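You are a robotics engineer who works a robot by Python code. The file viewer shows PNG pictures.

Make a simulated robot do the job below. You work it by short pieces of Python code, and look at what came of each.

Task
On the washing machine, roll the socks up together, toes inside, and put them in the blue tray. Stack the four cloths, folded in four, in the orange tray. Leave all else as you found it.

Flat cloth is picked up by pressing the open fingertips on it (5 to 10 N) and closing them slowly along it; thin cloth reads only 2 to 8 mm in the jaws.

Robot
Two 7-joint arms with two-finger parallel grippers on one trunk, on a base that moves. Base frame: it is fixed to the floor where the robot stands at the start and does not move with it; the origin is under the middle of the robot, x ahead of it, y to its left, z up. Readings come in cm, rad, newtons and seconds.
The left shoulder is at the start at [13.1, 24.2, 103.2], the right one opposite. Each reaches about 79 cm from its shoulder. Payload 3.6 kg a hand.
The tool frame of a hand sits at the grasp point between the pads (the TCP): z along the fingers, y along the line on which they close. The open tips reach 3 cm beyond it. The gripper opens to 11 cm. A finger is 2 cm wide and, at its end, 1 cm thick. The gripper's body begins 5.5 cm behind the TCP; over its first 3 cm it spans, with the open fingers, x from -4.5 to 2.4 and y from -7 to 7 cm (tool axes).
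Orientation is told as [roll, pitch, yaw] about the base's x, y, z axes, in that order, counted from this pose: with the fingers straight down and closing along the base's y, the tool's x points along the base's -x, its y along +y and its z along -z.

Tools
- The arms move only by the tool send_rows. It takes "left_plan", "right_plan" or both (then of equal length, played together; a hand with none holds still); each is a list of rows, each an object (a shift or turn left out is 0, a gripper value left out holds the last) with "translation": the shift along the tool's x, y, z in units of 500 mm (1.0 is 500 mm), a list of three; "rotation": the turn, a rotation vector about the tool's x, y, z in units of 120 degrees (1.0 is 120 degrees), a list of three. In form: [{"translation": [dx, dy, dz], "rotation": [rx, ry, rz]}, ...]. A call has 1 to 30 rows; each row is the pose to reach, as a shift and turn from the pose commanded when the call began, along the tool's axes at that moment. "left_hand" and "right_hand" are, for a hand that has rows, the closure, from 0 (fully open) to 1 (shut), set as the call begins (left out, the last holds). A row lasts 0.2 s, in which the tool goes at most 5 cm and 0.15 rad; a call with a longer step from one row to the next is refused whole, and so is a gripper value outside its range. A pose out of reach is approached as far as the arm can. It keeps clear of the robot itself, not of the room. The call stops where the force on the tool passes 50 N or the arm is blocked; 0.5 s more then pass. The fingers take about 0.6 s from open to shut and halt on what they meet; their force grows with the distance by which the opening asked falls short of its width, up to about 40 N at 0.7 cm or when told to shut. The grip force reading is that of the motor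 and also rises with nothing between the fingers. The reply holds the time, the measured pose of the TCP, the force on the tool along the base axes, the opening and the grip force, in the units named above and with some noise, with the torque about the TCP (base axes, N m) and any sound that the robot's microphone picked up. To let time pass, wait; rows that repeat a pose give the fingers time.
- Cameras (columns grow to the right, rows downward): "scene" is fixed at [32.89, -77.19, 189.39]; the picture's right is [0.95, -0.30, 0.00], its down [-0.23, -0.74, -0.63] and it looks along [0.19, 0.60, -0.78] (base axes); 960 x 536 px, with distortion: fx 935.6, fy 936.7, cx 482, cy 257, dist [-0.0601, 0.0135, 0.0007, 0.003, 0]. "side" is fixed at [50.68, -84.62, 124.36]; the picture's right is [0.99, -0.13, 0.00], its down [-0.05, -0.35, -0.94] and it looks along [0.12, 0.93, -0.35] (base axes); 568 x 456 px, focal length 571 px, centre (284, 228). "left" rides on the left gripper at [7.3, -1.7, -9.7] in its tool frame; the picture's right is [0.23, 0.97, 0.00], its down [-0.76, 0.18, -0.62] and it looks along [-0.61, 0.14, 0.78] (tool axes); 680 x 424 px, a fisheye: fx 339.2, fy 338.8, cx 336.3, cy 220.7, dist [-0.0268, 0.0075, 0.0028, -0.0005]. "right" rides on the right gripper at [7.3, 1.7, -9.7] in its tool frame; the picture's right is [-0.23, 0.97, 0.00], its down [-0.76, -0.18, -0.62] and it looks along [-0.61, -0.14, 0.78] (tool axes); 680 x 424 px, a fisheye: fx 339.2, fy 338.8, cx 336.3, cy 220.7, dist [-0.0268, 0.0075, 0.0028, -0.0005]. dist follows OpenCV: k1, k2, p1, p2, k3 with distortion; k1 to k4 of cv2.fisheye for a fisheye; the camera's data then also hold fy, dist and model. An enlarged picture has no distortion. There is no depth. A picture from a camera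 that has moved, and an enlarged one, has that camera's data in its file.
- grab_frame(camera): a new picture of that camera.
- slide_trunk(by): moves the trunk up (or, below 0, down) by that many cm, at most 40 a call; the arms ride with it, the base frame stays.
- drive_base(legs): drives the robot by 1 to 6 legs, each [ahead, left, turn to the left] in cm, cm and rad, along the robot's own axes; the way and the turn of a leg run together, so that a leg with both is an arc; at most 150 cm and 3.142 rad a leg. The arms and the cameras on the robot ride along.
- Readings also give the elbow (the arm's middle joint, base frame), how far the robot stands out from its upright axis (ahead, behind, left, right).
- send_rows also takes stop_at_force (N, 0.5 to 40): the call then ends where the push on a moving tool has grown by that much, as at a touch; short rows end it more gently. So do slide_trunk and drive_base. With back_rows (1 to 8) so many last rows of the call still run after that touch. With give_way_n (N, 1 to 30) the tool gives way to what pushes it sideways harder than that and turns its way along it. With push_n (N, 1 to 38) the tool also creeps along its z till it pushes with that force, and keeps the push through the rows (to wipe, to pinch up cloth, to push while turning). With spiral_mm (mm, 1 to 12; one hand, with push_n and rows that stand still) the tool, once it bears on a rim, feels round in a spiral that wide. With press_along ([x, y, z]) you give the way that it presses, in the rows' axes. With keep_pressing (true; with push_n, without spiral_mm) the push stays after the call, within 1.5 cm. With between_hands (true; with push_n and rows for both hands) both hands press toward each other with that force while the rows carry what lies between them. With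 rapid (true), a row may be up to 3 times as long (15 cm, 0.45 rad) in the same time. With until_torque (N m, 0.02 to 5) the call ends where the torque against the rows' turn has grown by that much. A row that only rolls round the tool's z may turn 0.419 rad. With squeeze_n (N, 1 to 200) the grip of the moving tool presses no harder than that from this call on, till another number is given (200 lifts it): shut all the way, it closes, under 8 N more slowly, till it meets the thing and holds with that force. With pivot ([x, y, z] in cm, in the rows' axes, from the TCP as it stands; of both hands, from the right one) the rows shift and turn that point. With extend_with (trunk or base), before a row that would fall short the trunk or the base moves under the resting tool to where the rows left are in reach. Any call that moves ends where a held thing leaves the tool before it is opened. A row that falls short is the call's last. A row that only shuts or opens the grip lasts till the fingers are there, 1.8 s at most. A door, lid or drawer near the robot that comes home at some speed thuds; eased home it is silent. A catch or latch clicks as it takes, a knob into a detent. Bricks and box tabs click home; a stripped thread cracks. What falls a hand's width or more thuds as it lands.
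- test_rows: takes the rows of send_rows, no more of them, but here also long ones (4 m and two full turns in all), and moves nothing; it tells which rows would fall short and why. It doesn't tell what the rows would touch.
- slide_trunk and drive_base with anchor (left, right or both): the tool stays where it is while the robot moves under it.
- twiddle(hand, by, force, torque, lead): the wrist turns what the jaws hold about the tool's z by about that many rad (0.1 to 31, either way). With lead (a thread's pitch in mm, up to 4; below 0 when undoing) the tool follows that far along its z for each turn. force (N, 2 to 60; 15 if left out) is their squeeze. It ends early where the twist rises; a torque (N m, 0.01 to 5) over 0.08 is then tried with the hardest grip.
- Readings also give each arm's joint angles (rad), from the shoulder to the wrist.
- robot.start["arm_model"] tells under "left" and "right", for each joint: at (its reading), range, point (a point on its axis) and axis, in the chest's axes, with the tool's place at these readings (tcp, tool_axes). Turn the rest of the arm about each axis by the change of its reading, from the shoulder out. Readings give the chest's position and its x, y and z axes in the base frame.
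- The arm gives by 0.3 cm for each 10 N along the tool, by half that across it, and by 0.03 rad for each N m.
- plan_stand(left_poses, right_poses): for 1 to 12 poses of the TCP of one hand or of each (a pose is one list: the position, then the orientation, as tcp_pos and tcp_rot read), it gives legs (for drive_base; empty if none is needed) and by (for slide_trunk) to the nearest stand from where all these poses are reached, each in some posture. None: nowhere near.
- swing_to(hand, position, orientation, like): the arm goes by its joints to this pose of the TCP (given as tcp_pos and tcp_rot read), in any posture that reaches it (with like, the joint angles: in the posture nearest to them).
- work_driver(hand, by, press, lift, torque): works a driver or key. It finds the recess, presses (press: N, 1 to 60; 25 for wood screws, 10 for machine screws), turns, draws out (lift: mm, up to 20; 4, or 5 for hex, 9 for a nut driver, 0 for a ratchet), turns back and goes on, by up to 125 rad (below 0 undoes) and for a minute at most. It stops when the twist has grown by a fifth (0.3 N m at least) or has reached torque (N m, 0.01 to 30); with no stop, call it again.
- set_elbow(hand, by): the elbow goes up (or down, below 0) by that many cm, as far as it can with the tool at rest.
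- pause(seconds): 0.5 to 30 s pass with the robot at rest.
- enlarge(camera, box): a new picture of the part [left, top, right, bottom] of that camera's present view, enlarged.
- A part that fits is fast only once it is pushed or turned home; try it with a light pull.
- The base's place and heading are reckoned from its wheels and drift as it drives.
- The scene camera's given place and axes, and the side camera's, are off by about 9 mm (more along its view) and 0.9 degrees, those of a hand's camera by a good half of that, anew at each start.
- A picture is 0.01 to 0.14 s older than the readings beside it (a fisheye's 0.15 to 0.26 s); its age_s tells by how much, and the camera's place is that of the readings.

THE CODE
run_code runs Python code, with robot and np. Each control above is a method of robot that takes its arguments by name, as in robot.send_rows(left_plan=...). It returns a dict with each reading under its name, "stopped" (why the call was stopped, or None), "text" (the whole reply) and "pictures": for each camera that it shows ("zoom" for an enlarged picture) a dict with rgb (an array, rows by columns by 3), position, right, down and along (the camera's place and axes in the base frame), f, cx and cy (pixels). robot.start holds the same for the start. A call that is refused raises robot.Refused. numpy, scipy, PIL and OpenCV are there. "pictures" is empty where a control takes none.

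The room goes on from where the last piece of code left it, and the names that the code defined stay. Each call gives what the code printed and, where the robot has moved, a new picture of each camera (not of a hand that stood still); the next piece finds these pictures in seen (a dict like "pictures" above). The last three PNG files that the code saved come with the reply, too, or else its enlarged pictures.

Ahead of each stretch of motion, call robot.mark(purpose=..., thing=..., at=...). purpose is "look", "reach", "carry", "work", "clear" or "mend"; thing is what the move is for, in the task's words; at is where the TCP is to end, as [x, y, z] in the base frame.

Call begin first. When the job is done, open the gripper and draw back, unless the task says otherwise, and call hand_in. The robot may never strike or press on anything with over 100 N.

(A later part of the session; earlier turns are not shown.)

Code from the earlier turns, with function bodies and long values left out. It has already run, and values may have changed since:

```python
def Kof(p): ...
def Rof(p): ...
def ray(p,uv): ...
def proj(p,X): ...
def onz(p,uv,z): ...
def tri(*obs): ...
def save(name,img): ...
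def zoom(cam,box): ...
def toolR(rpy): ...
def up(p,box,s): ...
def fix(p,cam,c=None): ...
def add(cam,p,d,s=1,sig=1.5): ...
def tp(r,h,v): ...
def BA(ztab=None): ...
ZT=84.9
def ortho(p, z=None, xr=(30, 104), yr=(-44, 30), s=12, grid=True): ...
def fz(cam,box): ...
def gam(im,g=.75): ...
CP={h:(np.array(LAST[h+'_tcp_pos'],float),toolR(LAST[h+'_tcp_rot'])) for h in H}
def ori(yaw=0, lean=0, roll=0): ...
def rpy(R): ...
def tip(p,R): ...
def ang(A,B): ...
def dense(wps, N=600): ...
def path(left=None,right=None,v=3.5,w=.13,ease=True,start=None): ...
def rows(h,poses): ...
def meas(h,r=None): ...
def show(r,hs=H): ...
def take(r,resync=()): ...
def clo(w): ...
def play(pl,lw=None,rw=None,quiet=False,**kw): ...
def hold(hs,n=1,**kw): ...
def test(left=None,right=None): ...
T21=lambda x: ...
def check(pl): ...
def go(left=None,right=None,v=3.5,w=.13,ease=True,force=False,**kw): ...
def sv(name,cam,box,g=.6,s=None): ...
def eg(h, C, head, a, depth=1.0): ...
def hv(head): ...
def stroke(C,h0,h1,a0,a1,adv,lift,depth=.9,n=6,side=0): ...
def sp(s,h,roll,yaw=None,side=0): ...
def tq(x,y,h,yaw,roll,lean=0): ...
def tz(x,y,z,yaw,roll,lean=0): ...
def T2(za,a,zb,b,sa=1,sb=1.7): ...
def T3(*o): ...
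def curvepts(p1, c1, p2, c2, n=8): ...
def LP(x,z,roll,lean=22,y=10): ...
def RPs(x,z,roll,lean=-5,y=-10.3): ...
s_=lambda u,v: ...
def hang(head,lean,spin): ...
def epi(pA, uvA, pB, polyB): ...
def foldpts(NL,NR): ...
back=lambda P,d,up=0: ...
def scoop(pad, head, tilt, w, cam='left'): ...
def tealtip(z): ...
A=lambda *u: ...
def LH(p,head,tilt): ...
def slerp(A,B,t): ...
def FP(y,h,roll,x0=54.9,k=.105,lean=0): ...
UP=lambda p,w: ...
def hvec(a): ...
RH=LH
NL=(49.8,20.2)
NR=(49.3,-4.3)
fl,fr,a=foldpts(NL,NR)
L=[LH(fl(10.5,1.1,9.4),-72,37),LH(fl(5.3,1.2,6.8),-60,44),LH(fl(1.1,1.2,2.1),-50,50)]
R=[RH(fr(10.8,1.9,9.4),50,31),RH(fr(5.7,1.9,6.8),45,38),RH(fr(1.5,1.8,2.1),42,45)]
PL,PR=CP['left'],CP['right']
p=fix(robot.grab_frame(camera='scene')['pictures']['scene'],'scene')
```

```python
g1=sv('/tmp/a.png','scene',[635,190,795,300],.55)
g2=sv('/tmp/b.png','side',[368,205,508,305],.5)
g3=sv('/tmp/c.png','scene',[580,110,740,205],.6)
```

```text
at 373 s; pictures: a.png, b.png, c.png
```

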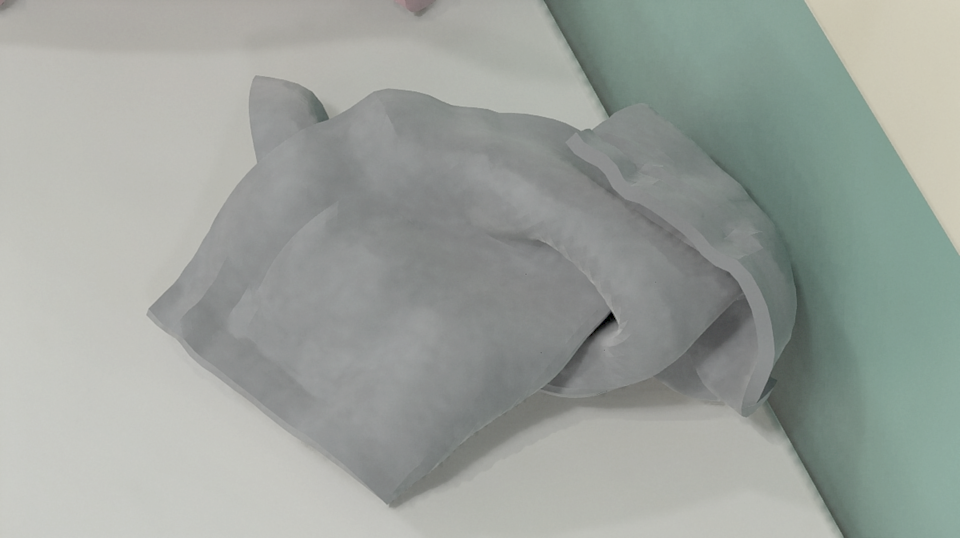

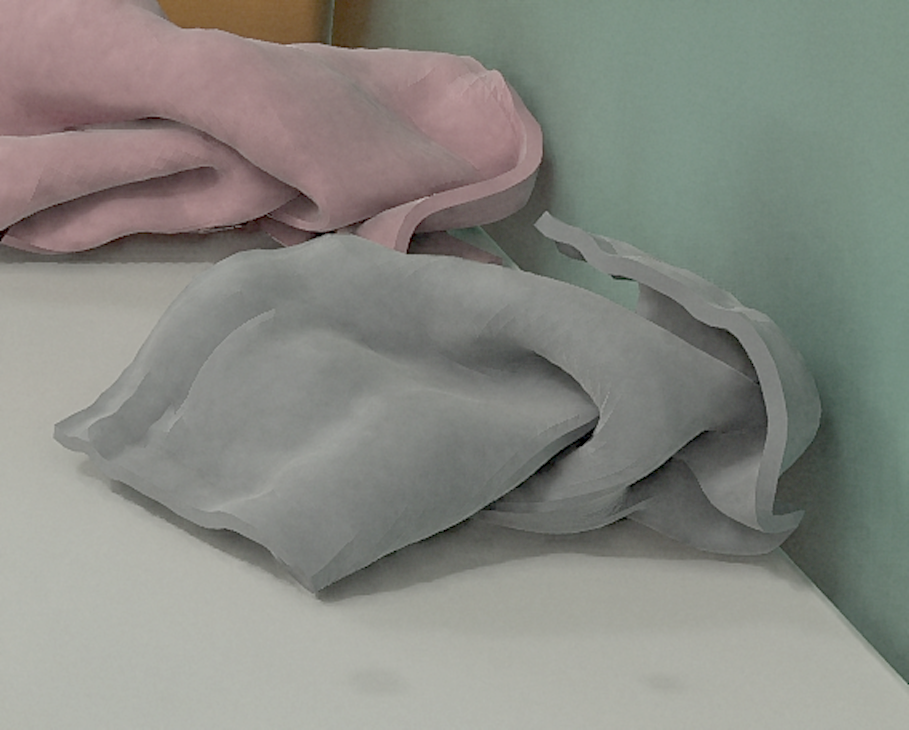

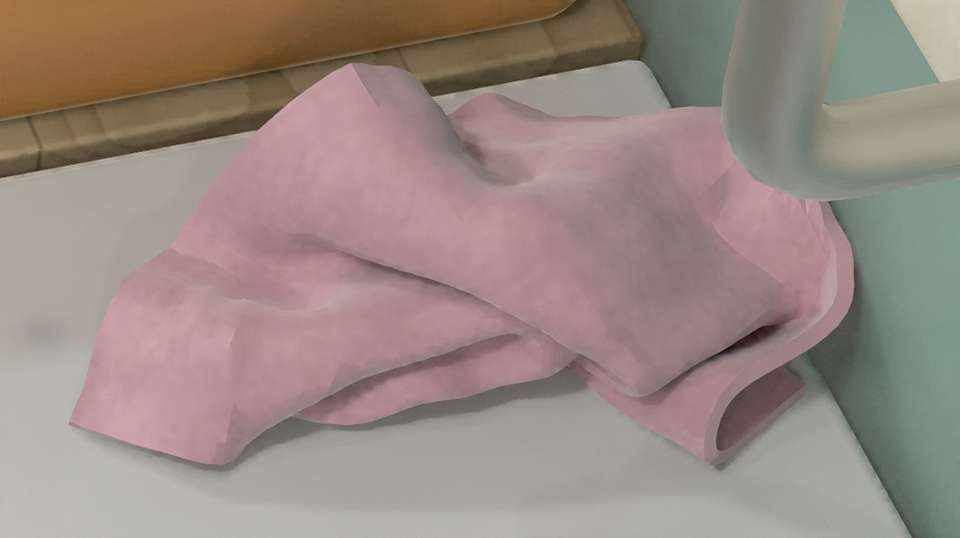

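```python
Rp=ori(-2,0,6)
L=[tip([50,19,96],ori(-112,0,32)),tip([52,9,97],ori(-58,0,14)),tip([52.4,-1.2,93.5],ori(-10,0,7)),tip([52.4,-2.8,89.5],Rp)]
R=[RH([45.5,-11,95.5],40,38),RH([43.5,-20,97.5],35,28),RH([42.5,-27,98],28,20),RH([42.5,-29,98],25,16)]
pl=path(L,R,v=4,w=.145); print(len(pl['left']),check(pl))
# clearance between hands
print([round(float(np.linalg.norm(a[0]-b[0])),1) for a,b in zip(pl['left'],pl['right'])])
```

```text
19 None
[30.2, 30.9, 31.5, 31.9, 32.2, 32.3, 32.2, 31.9, 31.6, 31.3, 30.9, 30.5, 30.0, 29.4, 28.9, 28.5, 28.4, 29.0, 29.5]
at 373 s; pictures: scene, side
```

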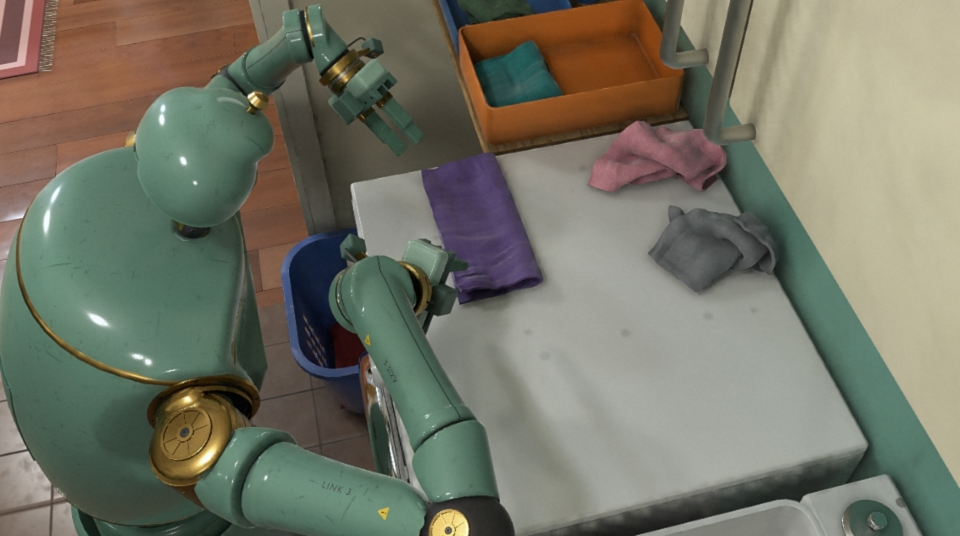

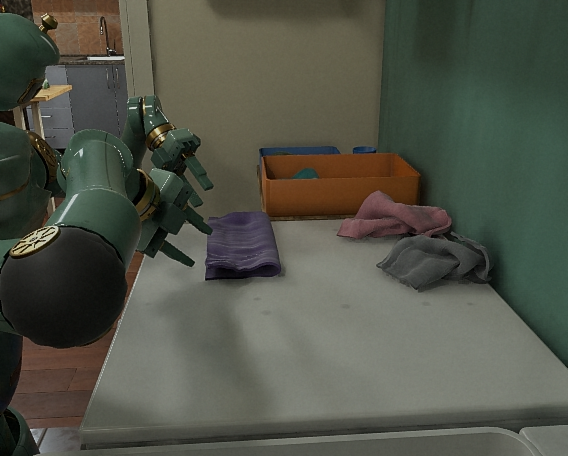

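```python
robot.mark(purpose='reach',thing='purple cloth',at=[52.4,-3.1,88.4])
r=play(pl,lw=4.6,rw=4.4)
p=fix(robot.grab_frame(camera='scene')['pictures']['scene'],'scene')
save('/tmp/b.png',gam(ortho(p,xr=(38,72),yr=(-14,28),s=22),.6))
a_=sv('/tmp/c.png','side',[180,210,310,310],.6)
```

```text
t 377.5 rows 19 wall 4
  left [52.47 -3.08 92.42] rpy [ 6.  0. -2.] F [-0.3, -0.1, 0.3] w 4.43 g 0.0
  right [ 41.76 -29.35 100.84] rpy [ 16.   0. -65.] F [0.6, -0.2, -0.4] w 4.43 g 0.0
at 378 s; pictures: scene, right, left, side, b.png, c.png
```

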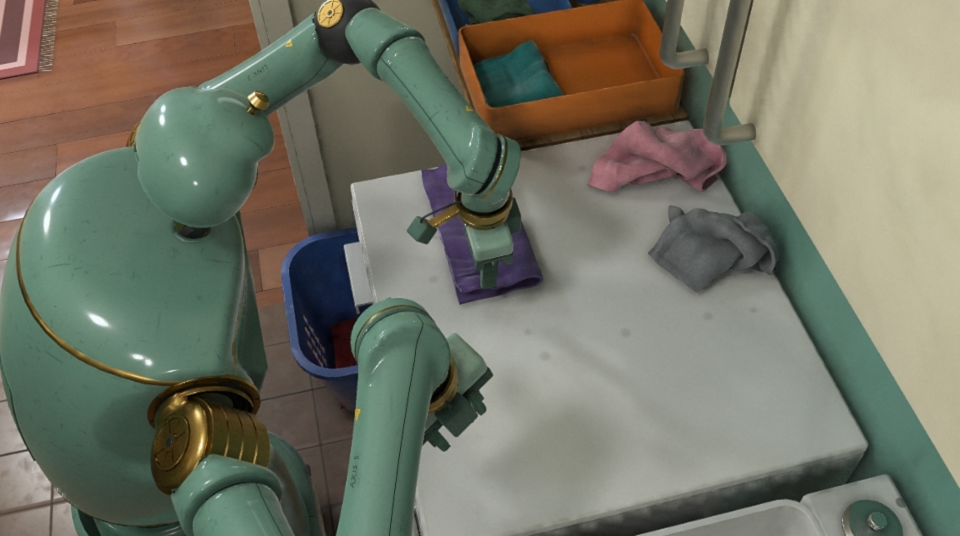

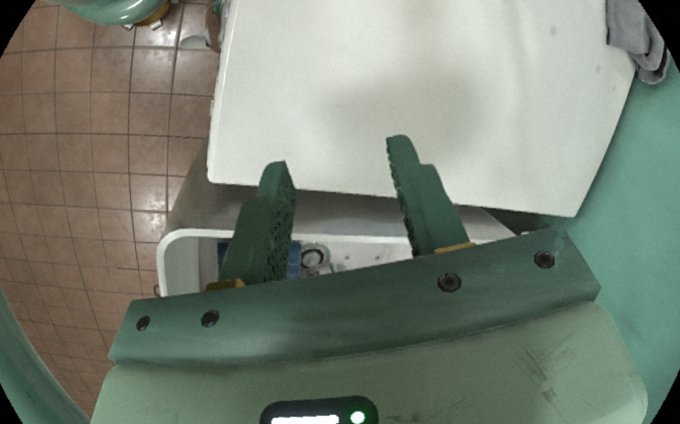

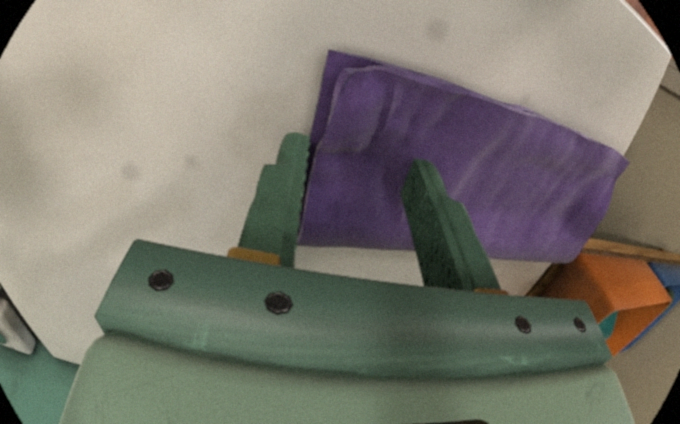

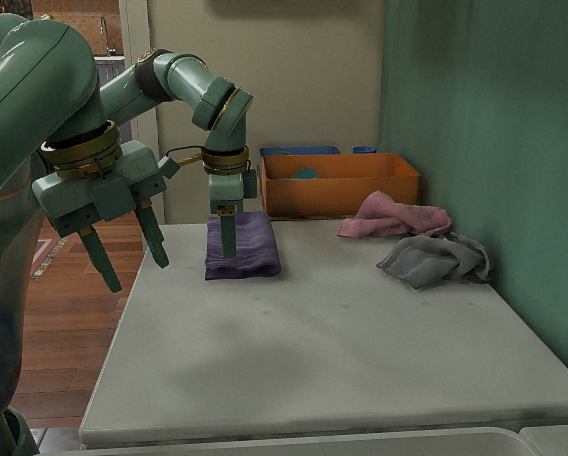

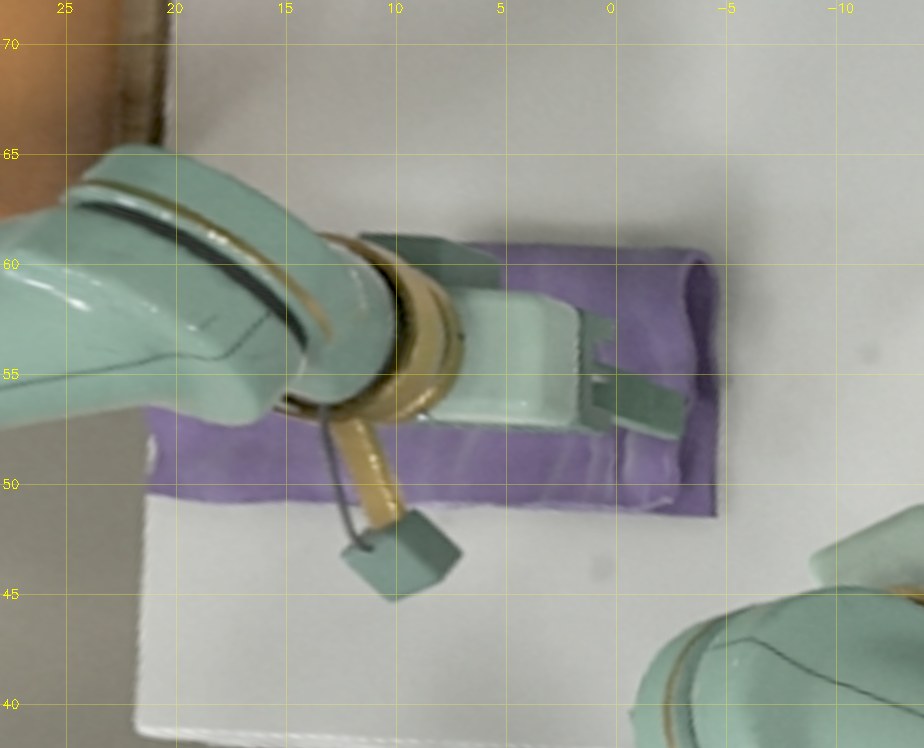

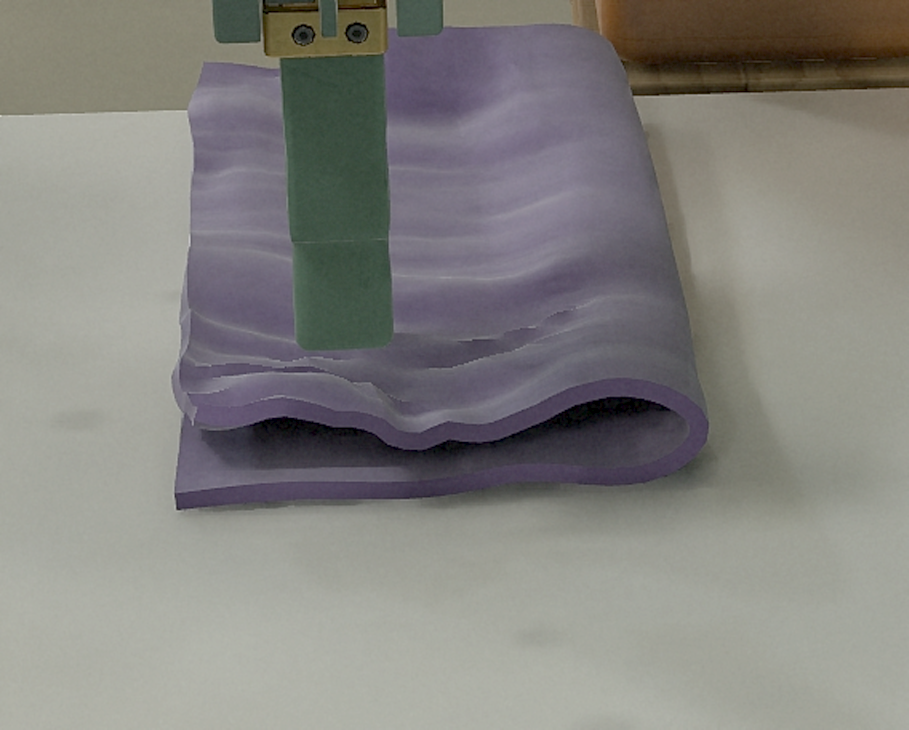

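```python
pL=fix(seen['left'],'left')
print(onz(pL,(329,50),85.3),onz(pL,(300,245),85.5),onz(pL,(310,160),85.3),onz(pL,(343,70),86.0),onz(pL,(628,162),85.5))
save('/tmp/b.png',gam(ortho(pL,xr=(44,66),yr=(-12,24),s=24),.6))
```

```text
[[48.51 -4.27 85.3 ]] [[61.13 -4.   85.5 ]] [[54.77 -4.22 85.3 ]] [[49.26 -3.52 86.  ]] [[49.75 21.15 85.5 ]]
at 378 s; pictures: b.png
```

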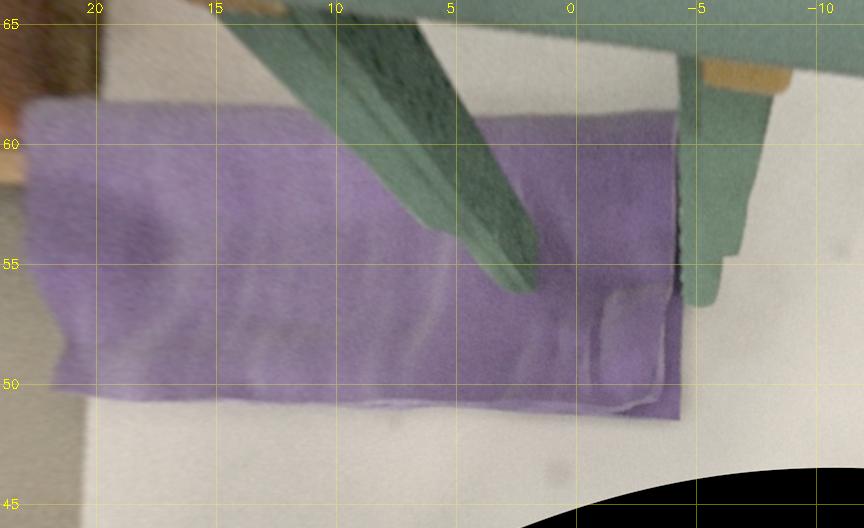

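```python
robot.mark(purpose='reach',thing='purple cloth',at=tip([52.4,-2.8,85.35],Rp)[0].round(1).tolist())
r=go(left=[tip([52.4,-2.8,85.9],Rp)],v=2)
r=play({'left':[tip([52.4,-2.8,85.35],Rp)]*3},push_n=6)
r=hold(['left'],5,lw=0,push_n=6,squeeze_n=22)
a_=sv('/tmp/c.png','side',[180,210,310,310],.6)
a_=sv('/tmp/b.png','left',[220,40,480,260],.6)
```

```text
t 378.5 rows 3 wall 1
  left [52.45 -3.04 88.81] rpy [ 6.  0. -2.] F [0.1, -0.3, 0.2] w 4.43 g 0.1
t 379.3 rows 3 wall 2
  left [52.38 -3.04 88.04] rpy [ 6. -0. -2.] F [0.5, -0.1, 5.7] w 4.43 g 0.8
t 382.1 rows 5 wall 9
  left [52.39 -3.02 88.21] rpy [ 6.  0. -2.] F [-0.8, 0.4, 6.6] w 0.71 g 29.5
at 382 s; pictures: scene, left, side, c.png, b.png
```

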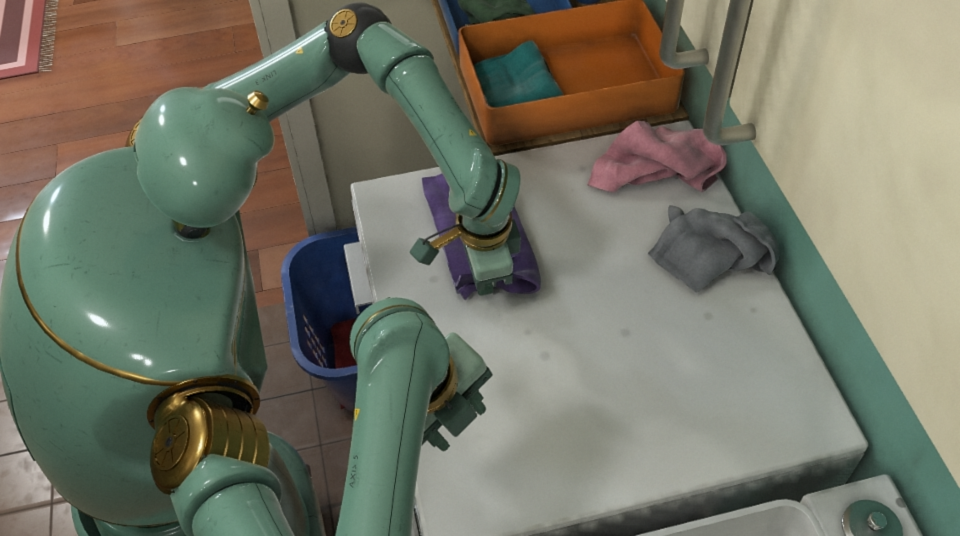

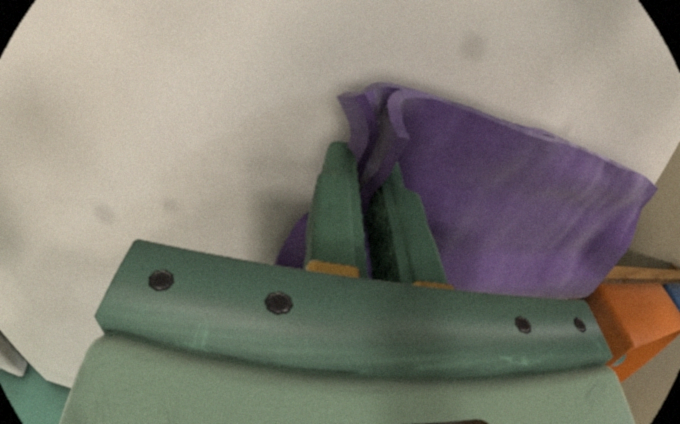

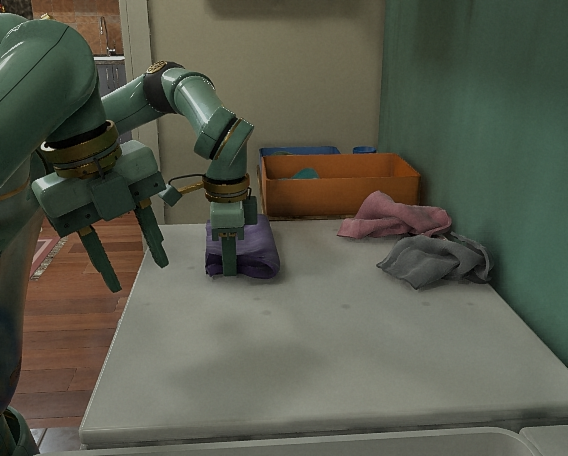

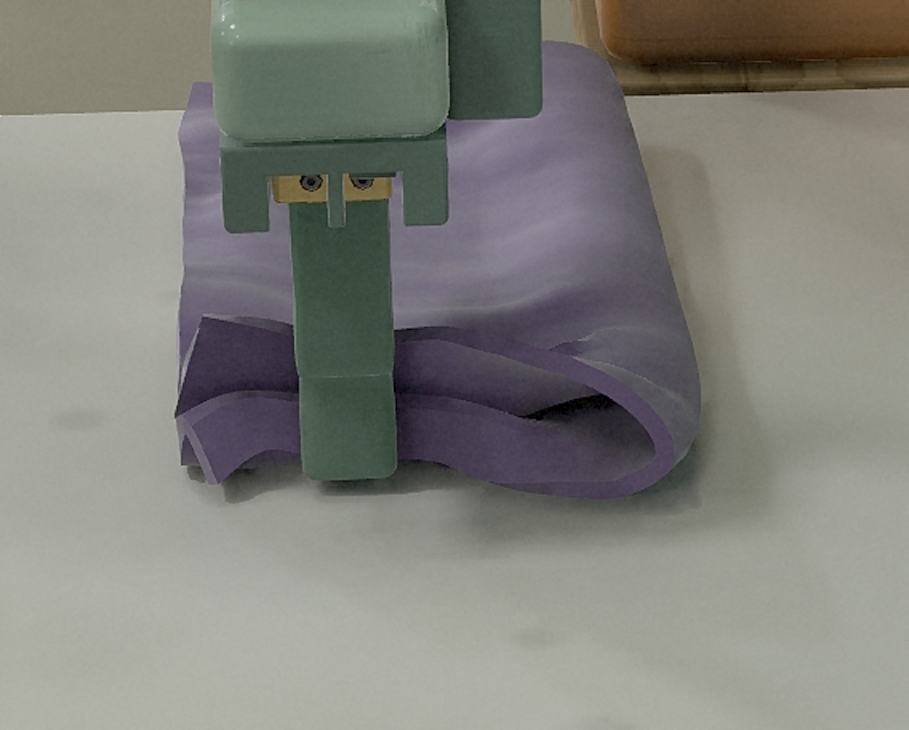

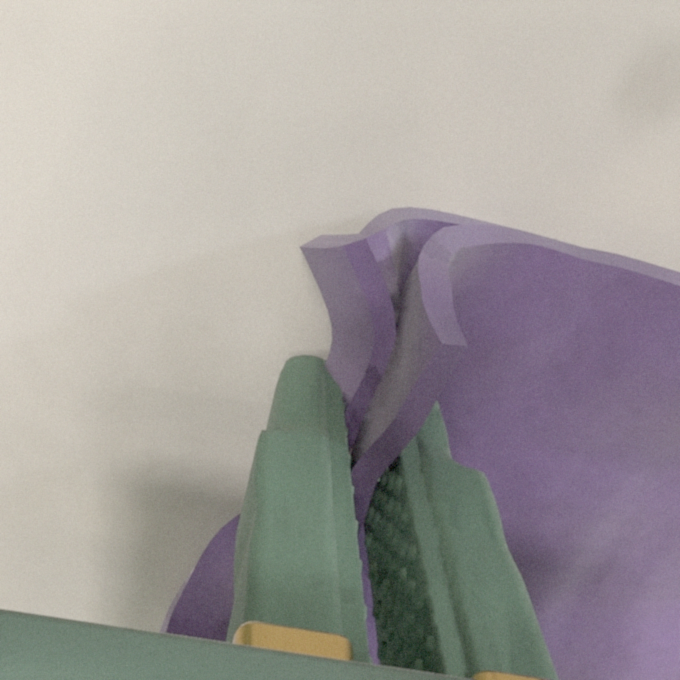

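```python
p=fix(robot.grab_frame(camera='scene')['pictures']['scene'],'scene')
print(onz(p,(423,178),85.6)); pL=fix(seen['left'],'left'); print(onz(pL,(656,187),85.6))
def F2(y,h,roll,lean=0,x0=52.4,y0=-2.8,k=.03,yaw=-2): return tip([x0+k*(y-y0),y,ZT+h],ori(yaw,lean,roll))
y0=-2.8
L=[F2(y0+1,4.5,10),F2(y0+4,8.8,4),F2(y0+9,10.3,-14,1),F2(y0+14.3,7.9,-30,2)]
robot.mark(purpose='work',thing='purple cloth',at=F2(16.5,3,-43,3)[0].round(1).tolist())
r=go(left=L,v=2.2)
p=fix(robot.grab_frame(camera='scene')['pictures']['scene'],'scene')
save('/tmp/b.png',gam(ortho(p,xr=(38,72),yr=(-14,28),s=22),.6))
a_=sv('/tmp/c.png','side',[180,180,310,290],.6)
```

```text
[[49.41 19.17 85.6 ]]
[[49.38 19.66 85.6 ]]
t 384.9 rows 12 wall 11
  left [52.83 13.13 95.32] rpy [-30.  -2.  -2.] F [-0.1, 0.0, -0.3] w 0.65 g 27.1
at 385 s; pictures: scene, left, side, b.png, c.png
```

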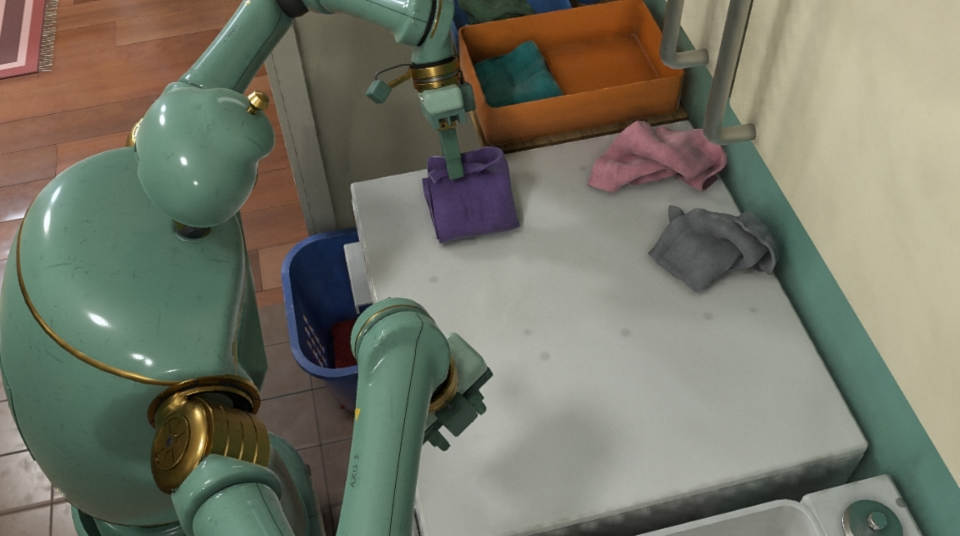

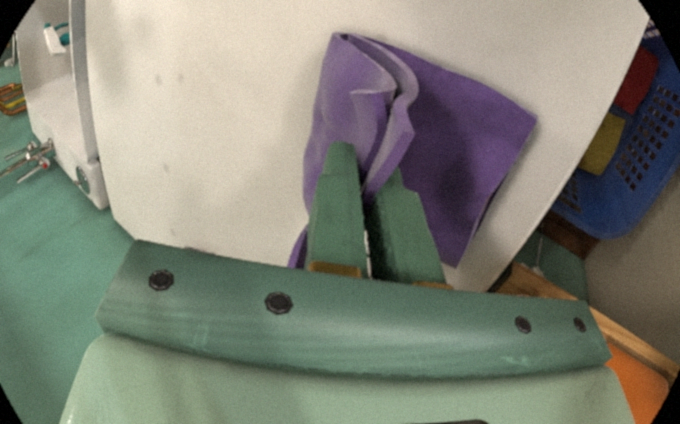

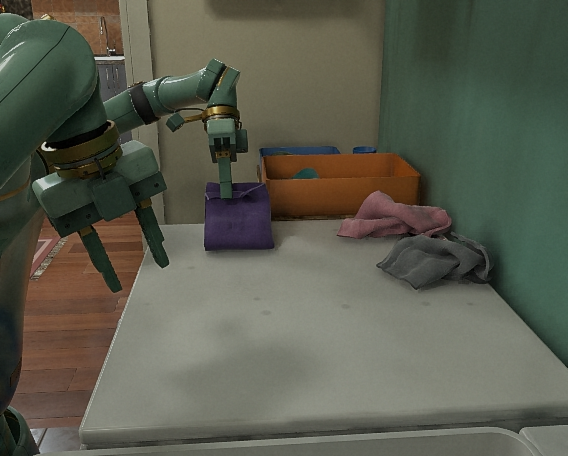

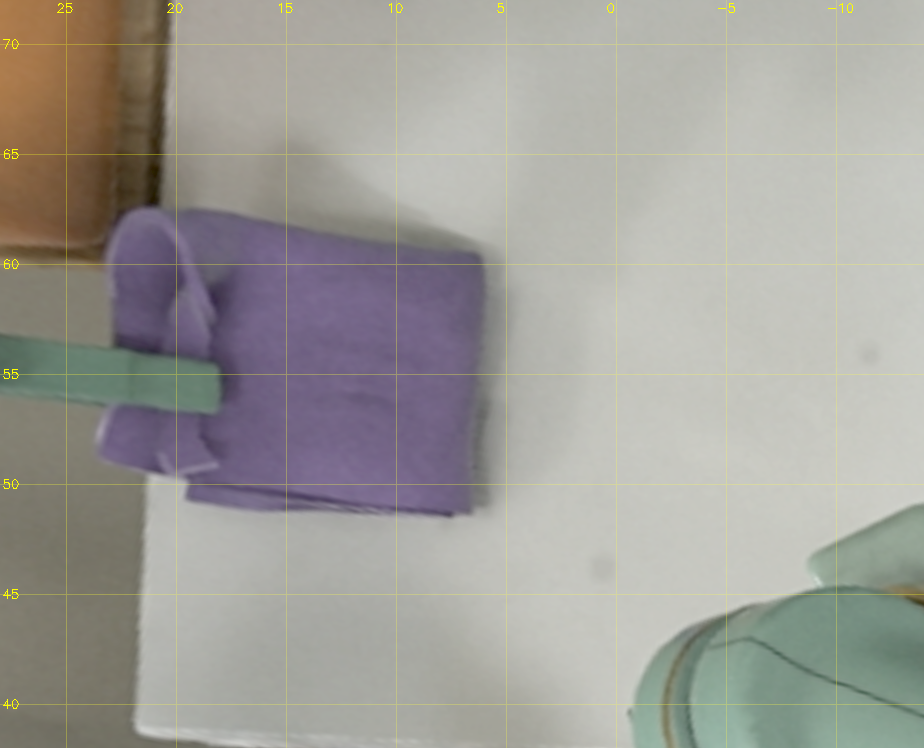

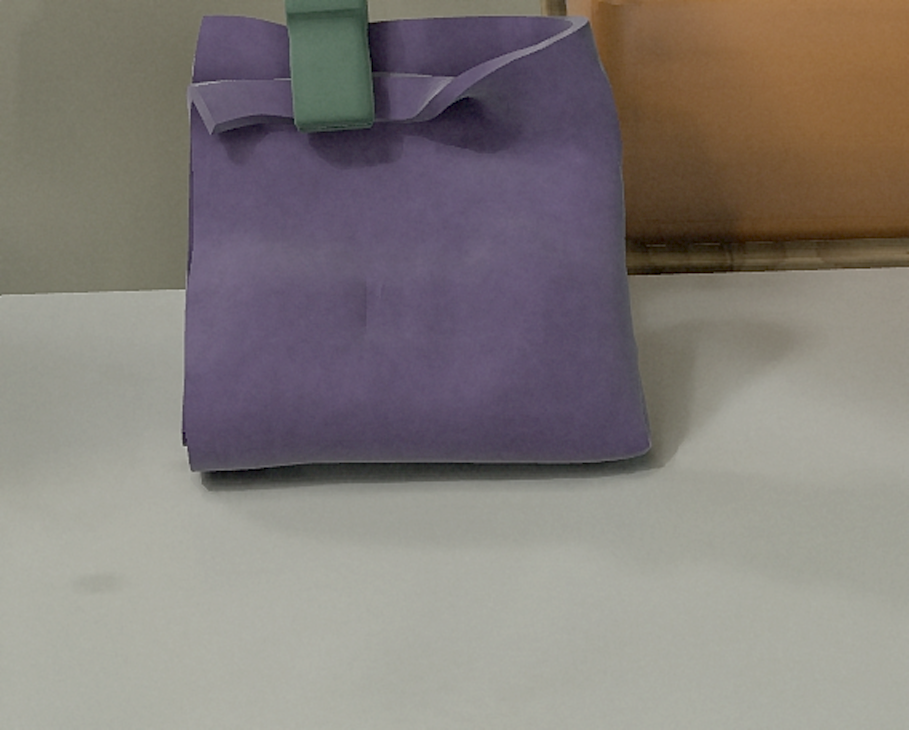

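```python
Pf=F2(16.6,3.0,-43,3,x0=52.3)
robot.mark(purpose='work',thing='purple cloth',at=Pf[0].round(1).tolist())
r=go(left=[F2(14.6,5.7,-37,3,x0=52.35),Pf],v=2)
a_=sv('/tmp/a.png','side',[180,180,310,290],.6)
a_=sv('/tmp/b.png','left',[220,20,520,260],.6)
```

```text
t 386.4 rows 5 wall 6
  left [52.87 18.68 90.01] rpy [-43.  -3.  -2.] F [0.1, -0.3, -0.1] w 0.65 g 27.3
at 386 s; pictures: scene, left, side, a.png, b.png
```

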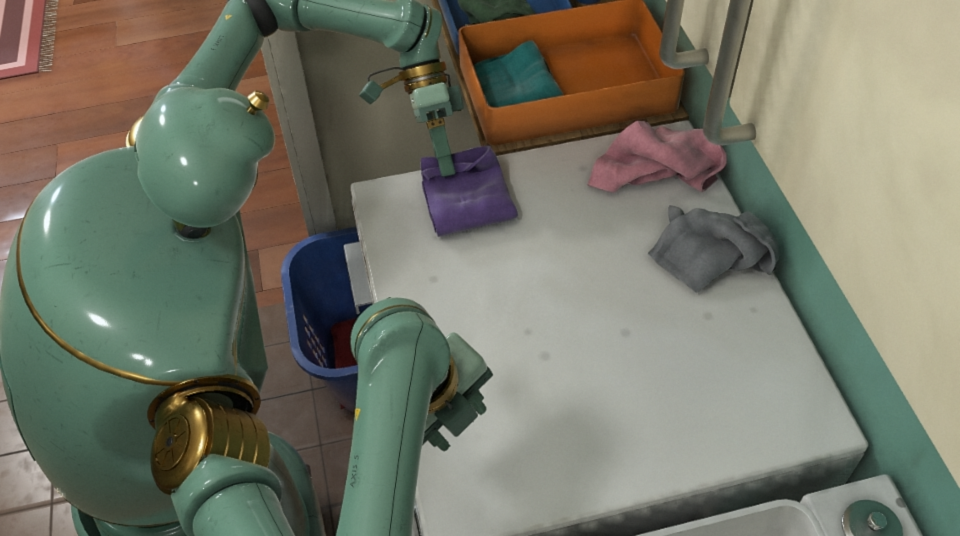

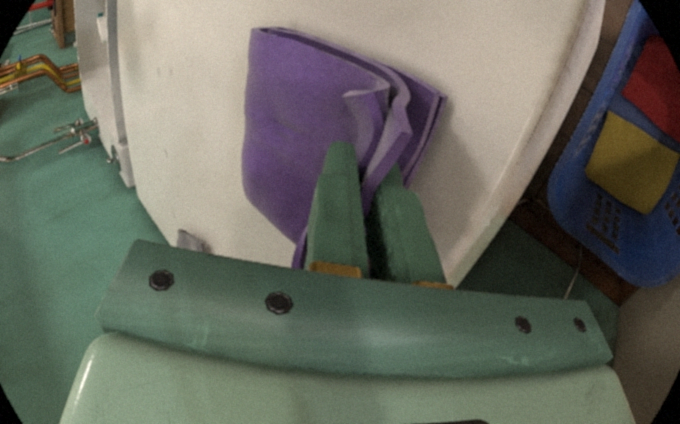

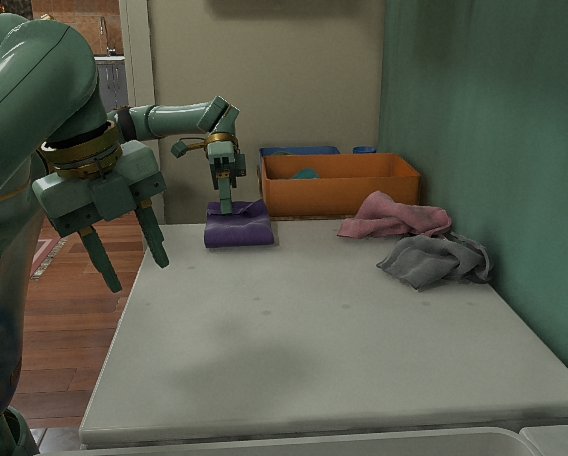

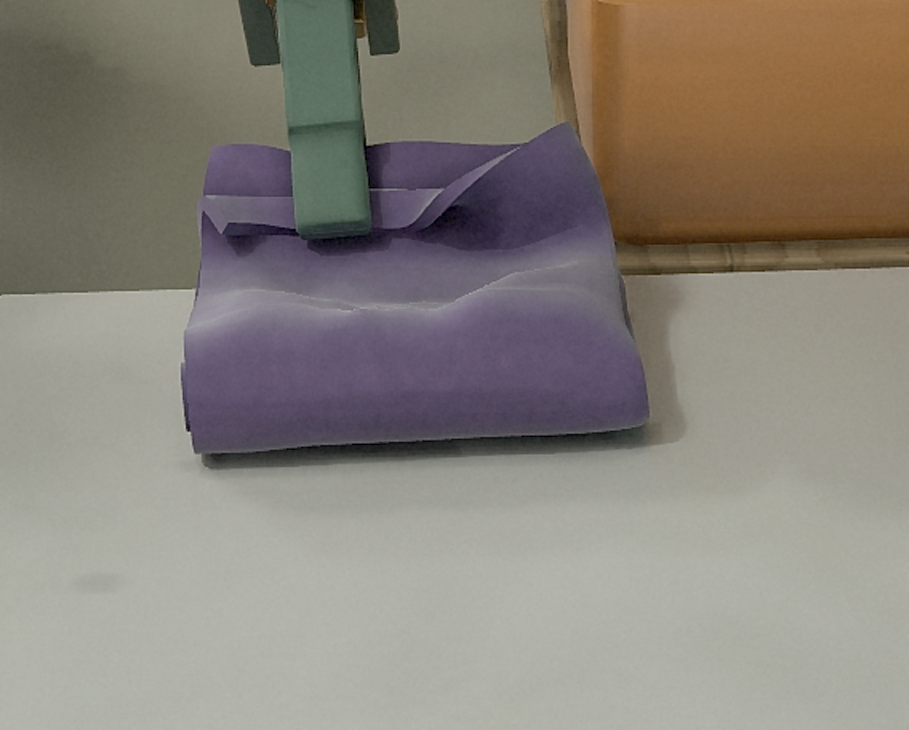

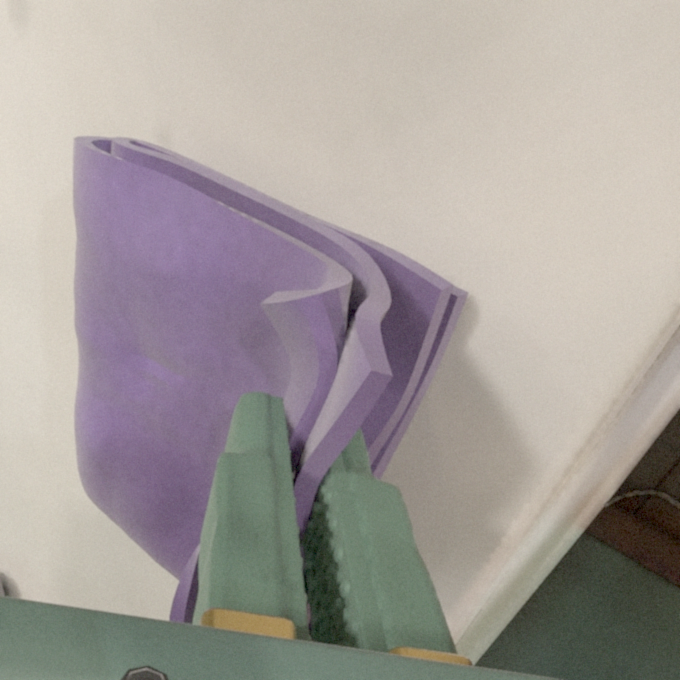

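```python
robot.mark(purpose='clear',thing='purple cloth',at=F2(21.1,5.6,-46,3,x0=52.3)[0].round(1).tolist())
r=play({'left':[F2(16.8,3.3,-43,3,x0=52.3),F2(17.4,3.8,-43,3,x0=52.3)]},lw=3.6,squeeze_n=200)
r=go(left=[F2(21.1,5.5,-47,2,x0=52.2)],v=2,lw=6.5)
p=fix(robot.grab_frame(camera='scene')['pictures']['scene'],'scene')
save('/tmp/c.png',gam(ortho(p,z=86.5,xr=(42,68),yr=(-2,28),s=28),.6))
a_=sv('/tmp/a.png','side',[180,180,310,290],.6)
a_=sv('/tmp/b.png','left',[170,0,470,260],.6)
```

```text
t 387.2 rows 2 wall 3
  left [52.89 19.42 90.84] rpy [-43.  -3.  -2.] F [0.1, -0.3, 0.1] w 3.63 g 0.0
t 388.2 rows 4 wall 3
  left [52.99 23.36 92.33] rpy [-47.  -2.  -2.] F [-0.3, 0.0, -0.2] w 6.54 g 0.1
at 388 s; pictures: scene, left, side, c.png, a.png, b.png
```

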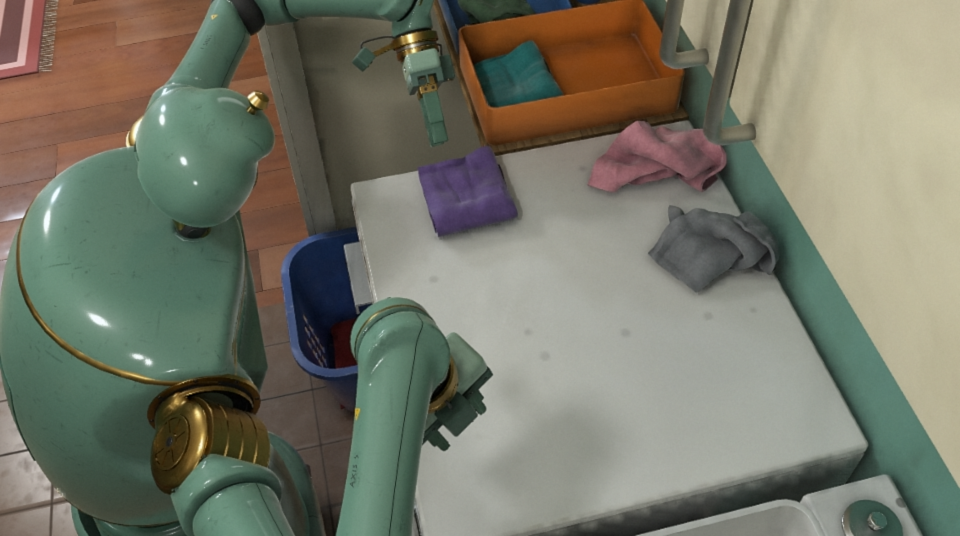

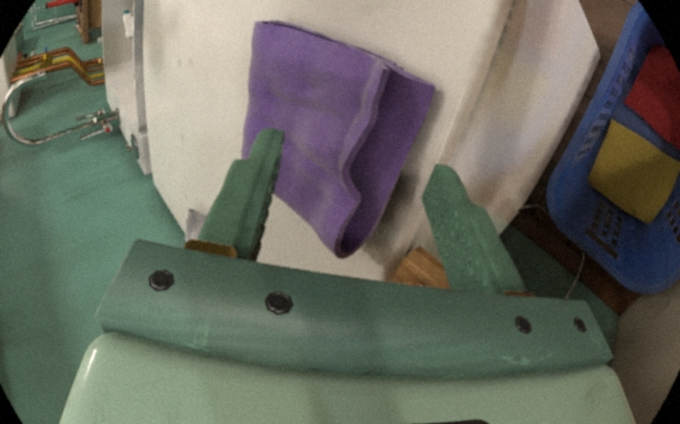

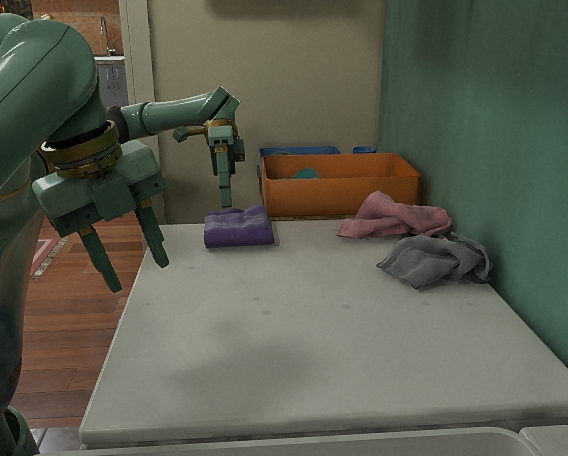

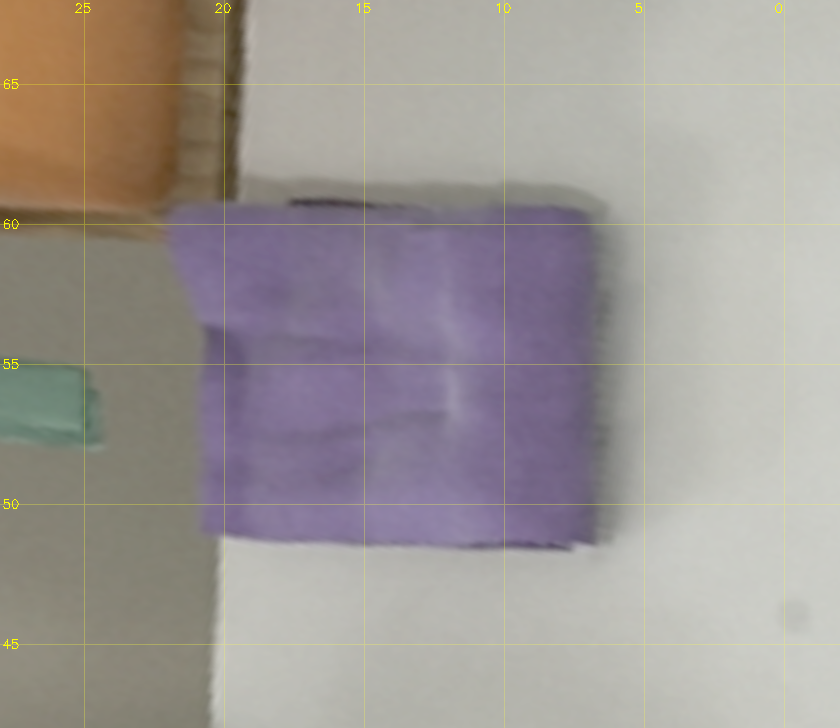

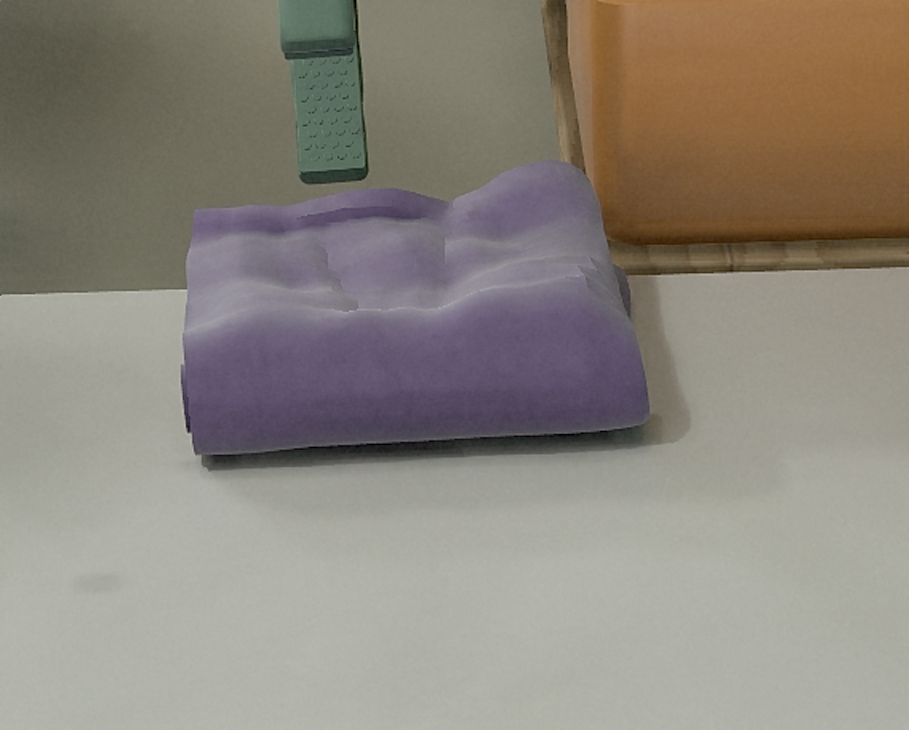

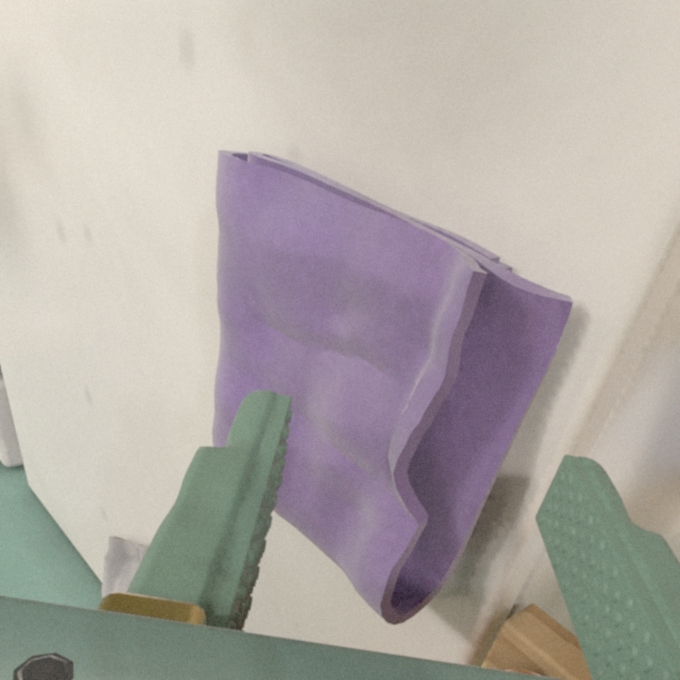

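```python
for uv,z in (((483,270),88),((571,301),86.4),((497,257),85.9),((512,268),85.3)): print(onz(a_,uv,z))
robot.mark(purpose='reach',thing='purple cloth',at=UP([49.8,20.5,86.35],1.2)[0].round(1).tolist())
r=go(left=[UP([51.8,17.6,90],8.4),UP([51.5,16.7,87.6],8.4),UP([51.4,16.7,86.35],8.4)],v=2,lw=8.4,stop_at_force=12) if False else go(left=[UP([51.8,17.6,90],8.4),UP([51.5,16.8,87.6],8.4),UP([51.4,16.7,86.4],8.4)],v=1.8,lw=8.4)
a_=sv('/tmp/a.png','side',[180,180,310,290],.6)
a_=sv('/tmp/b.png','left',[130,20,560,300],.6)
```

```text
[[49.05 19.9  88.  ]]
[[49.33 21.5  86.4 ]]
[[49.14 18.65 85.9 ]]
[[49.38 18.81 85.3 ]]
t 389.8 rows 6 wall 2
  left [50.99 21.83 85.12] rpy [-50.  -0.   5.] F [0.1, 3.3, 3.5] w 8.46 g 0.7
at 390 s; pictures: scene, left, side, a.png, b.png
```

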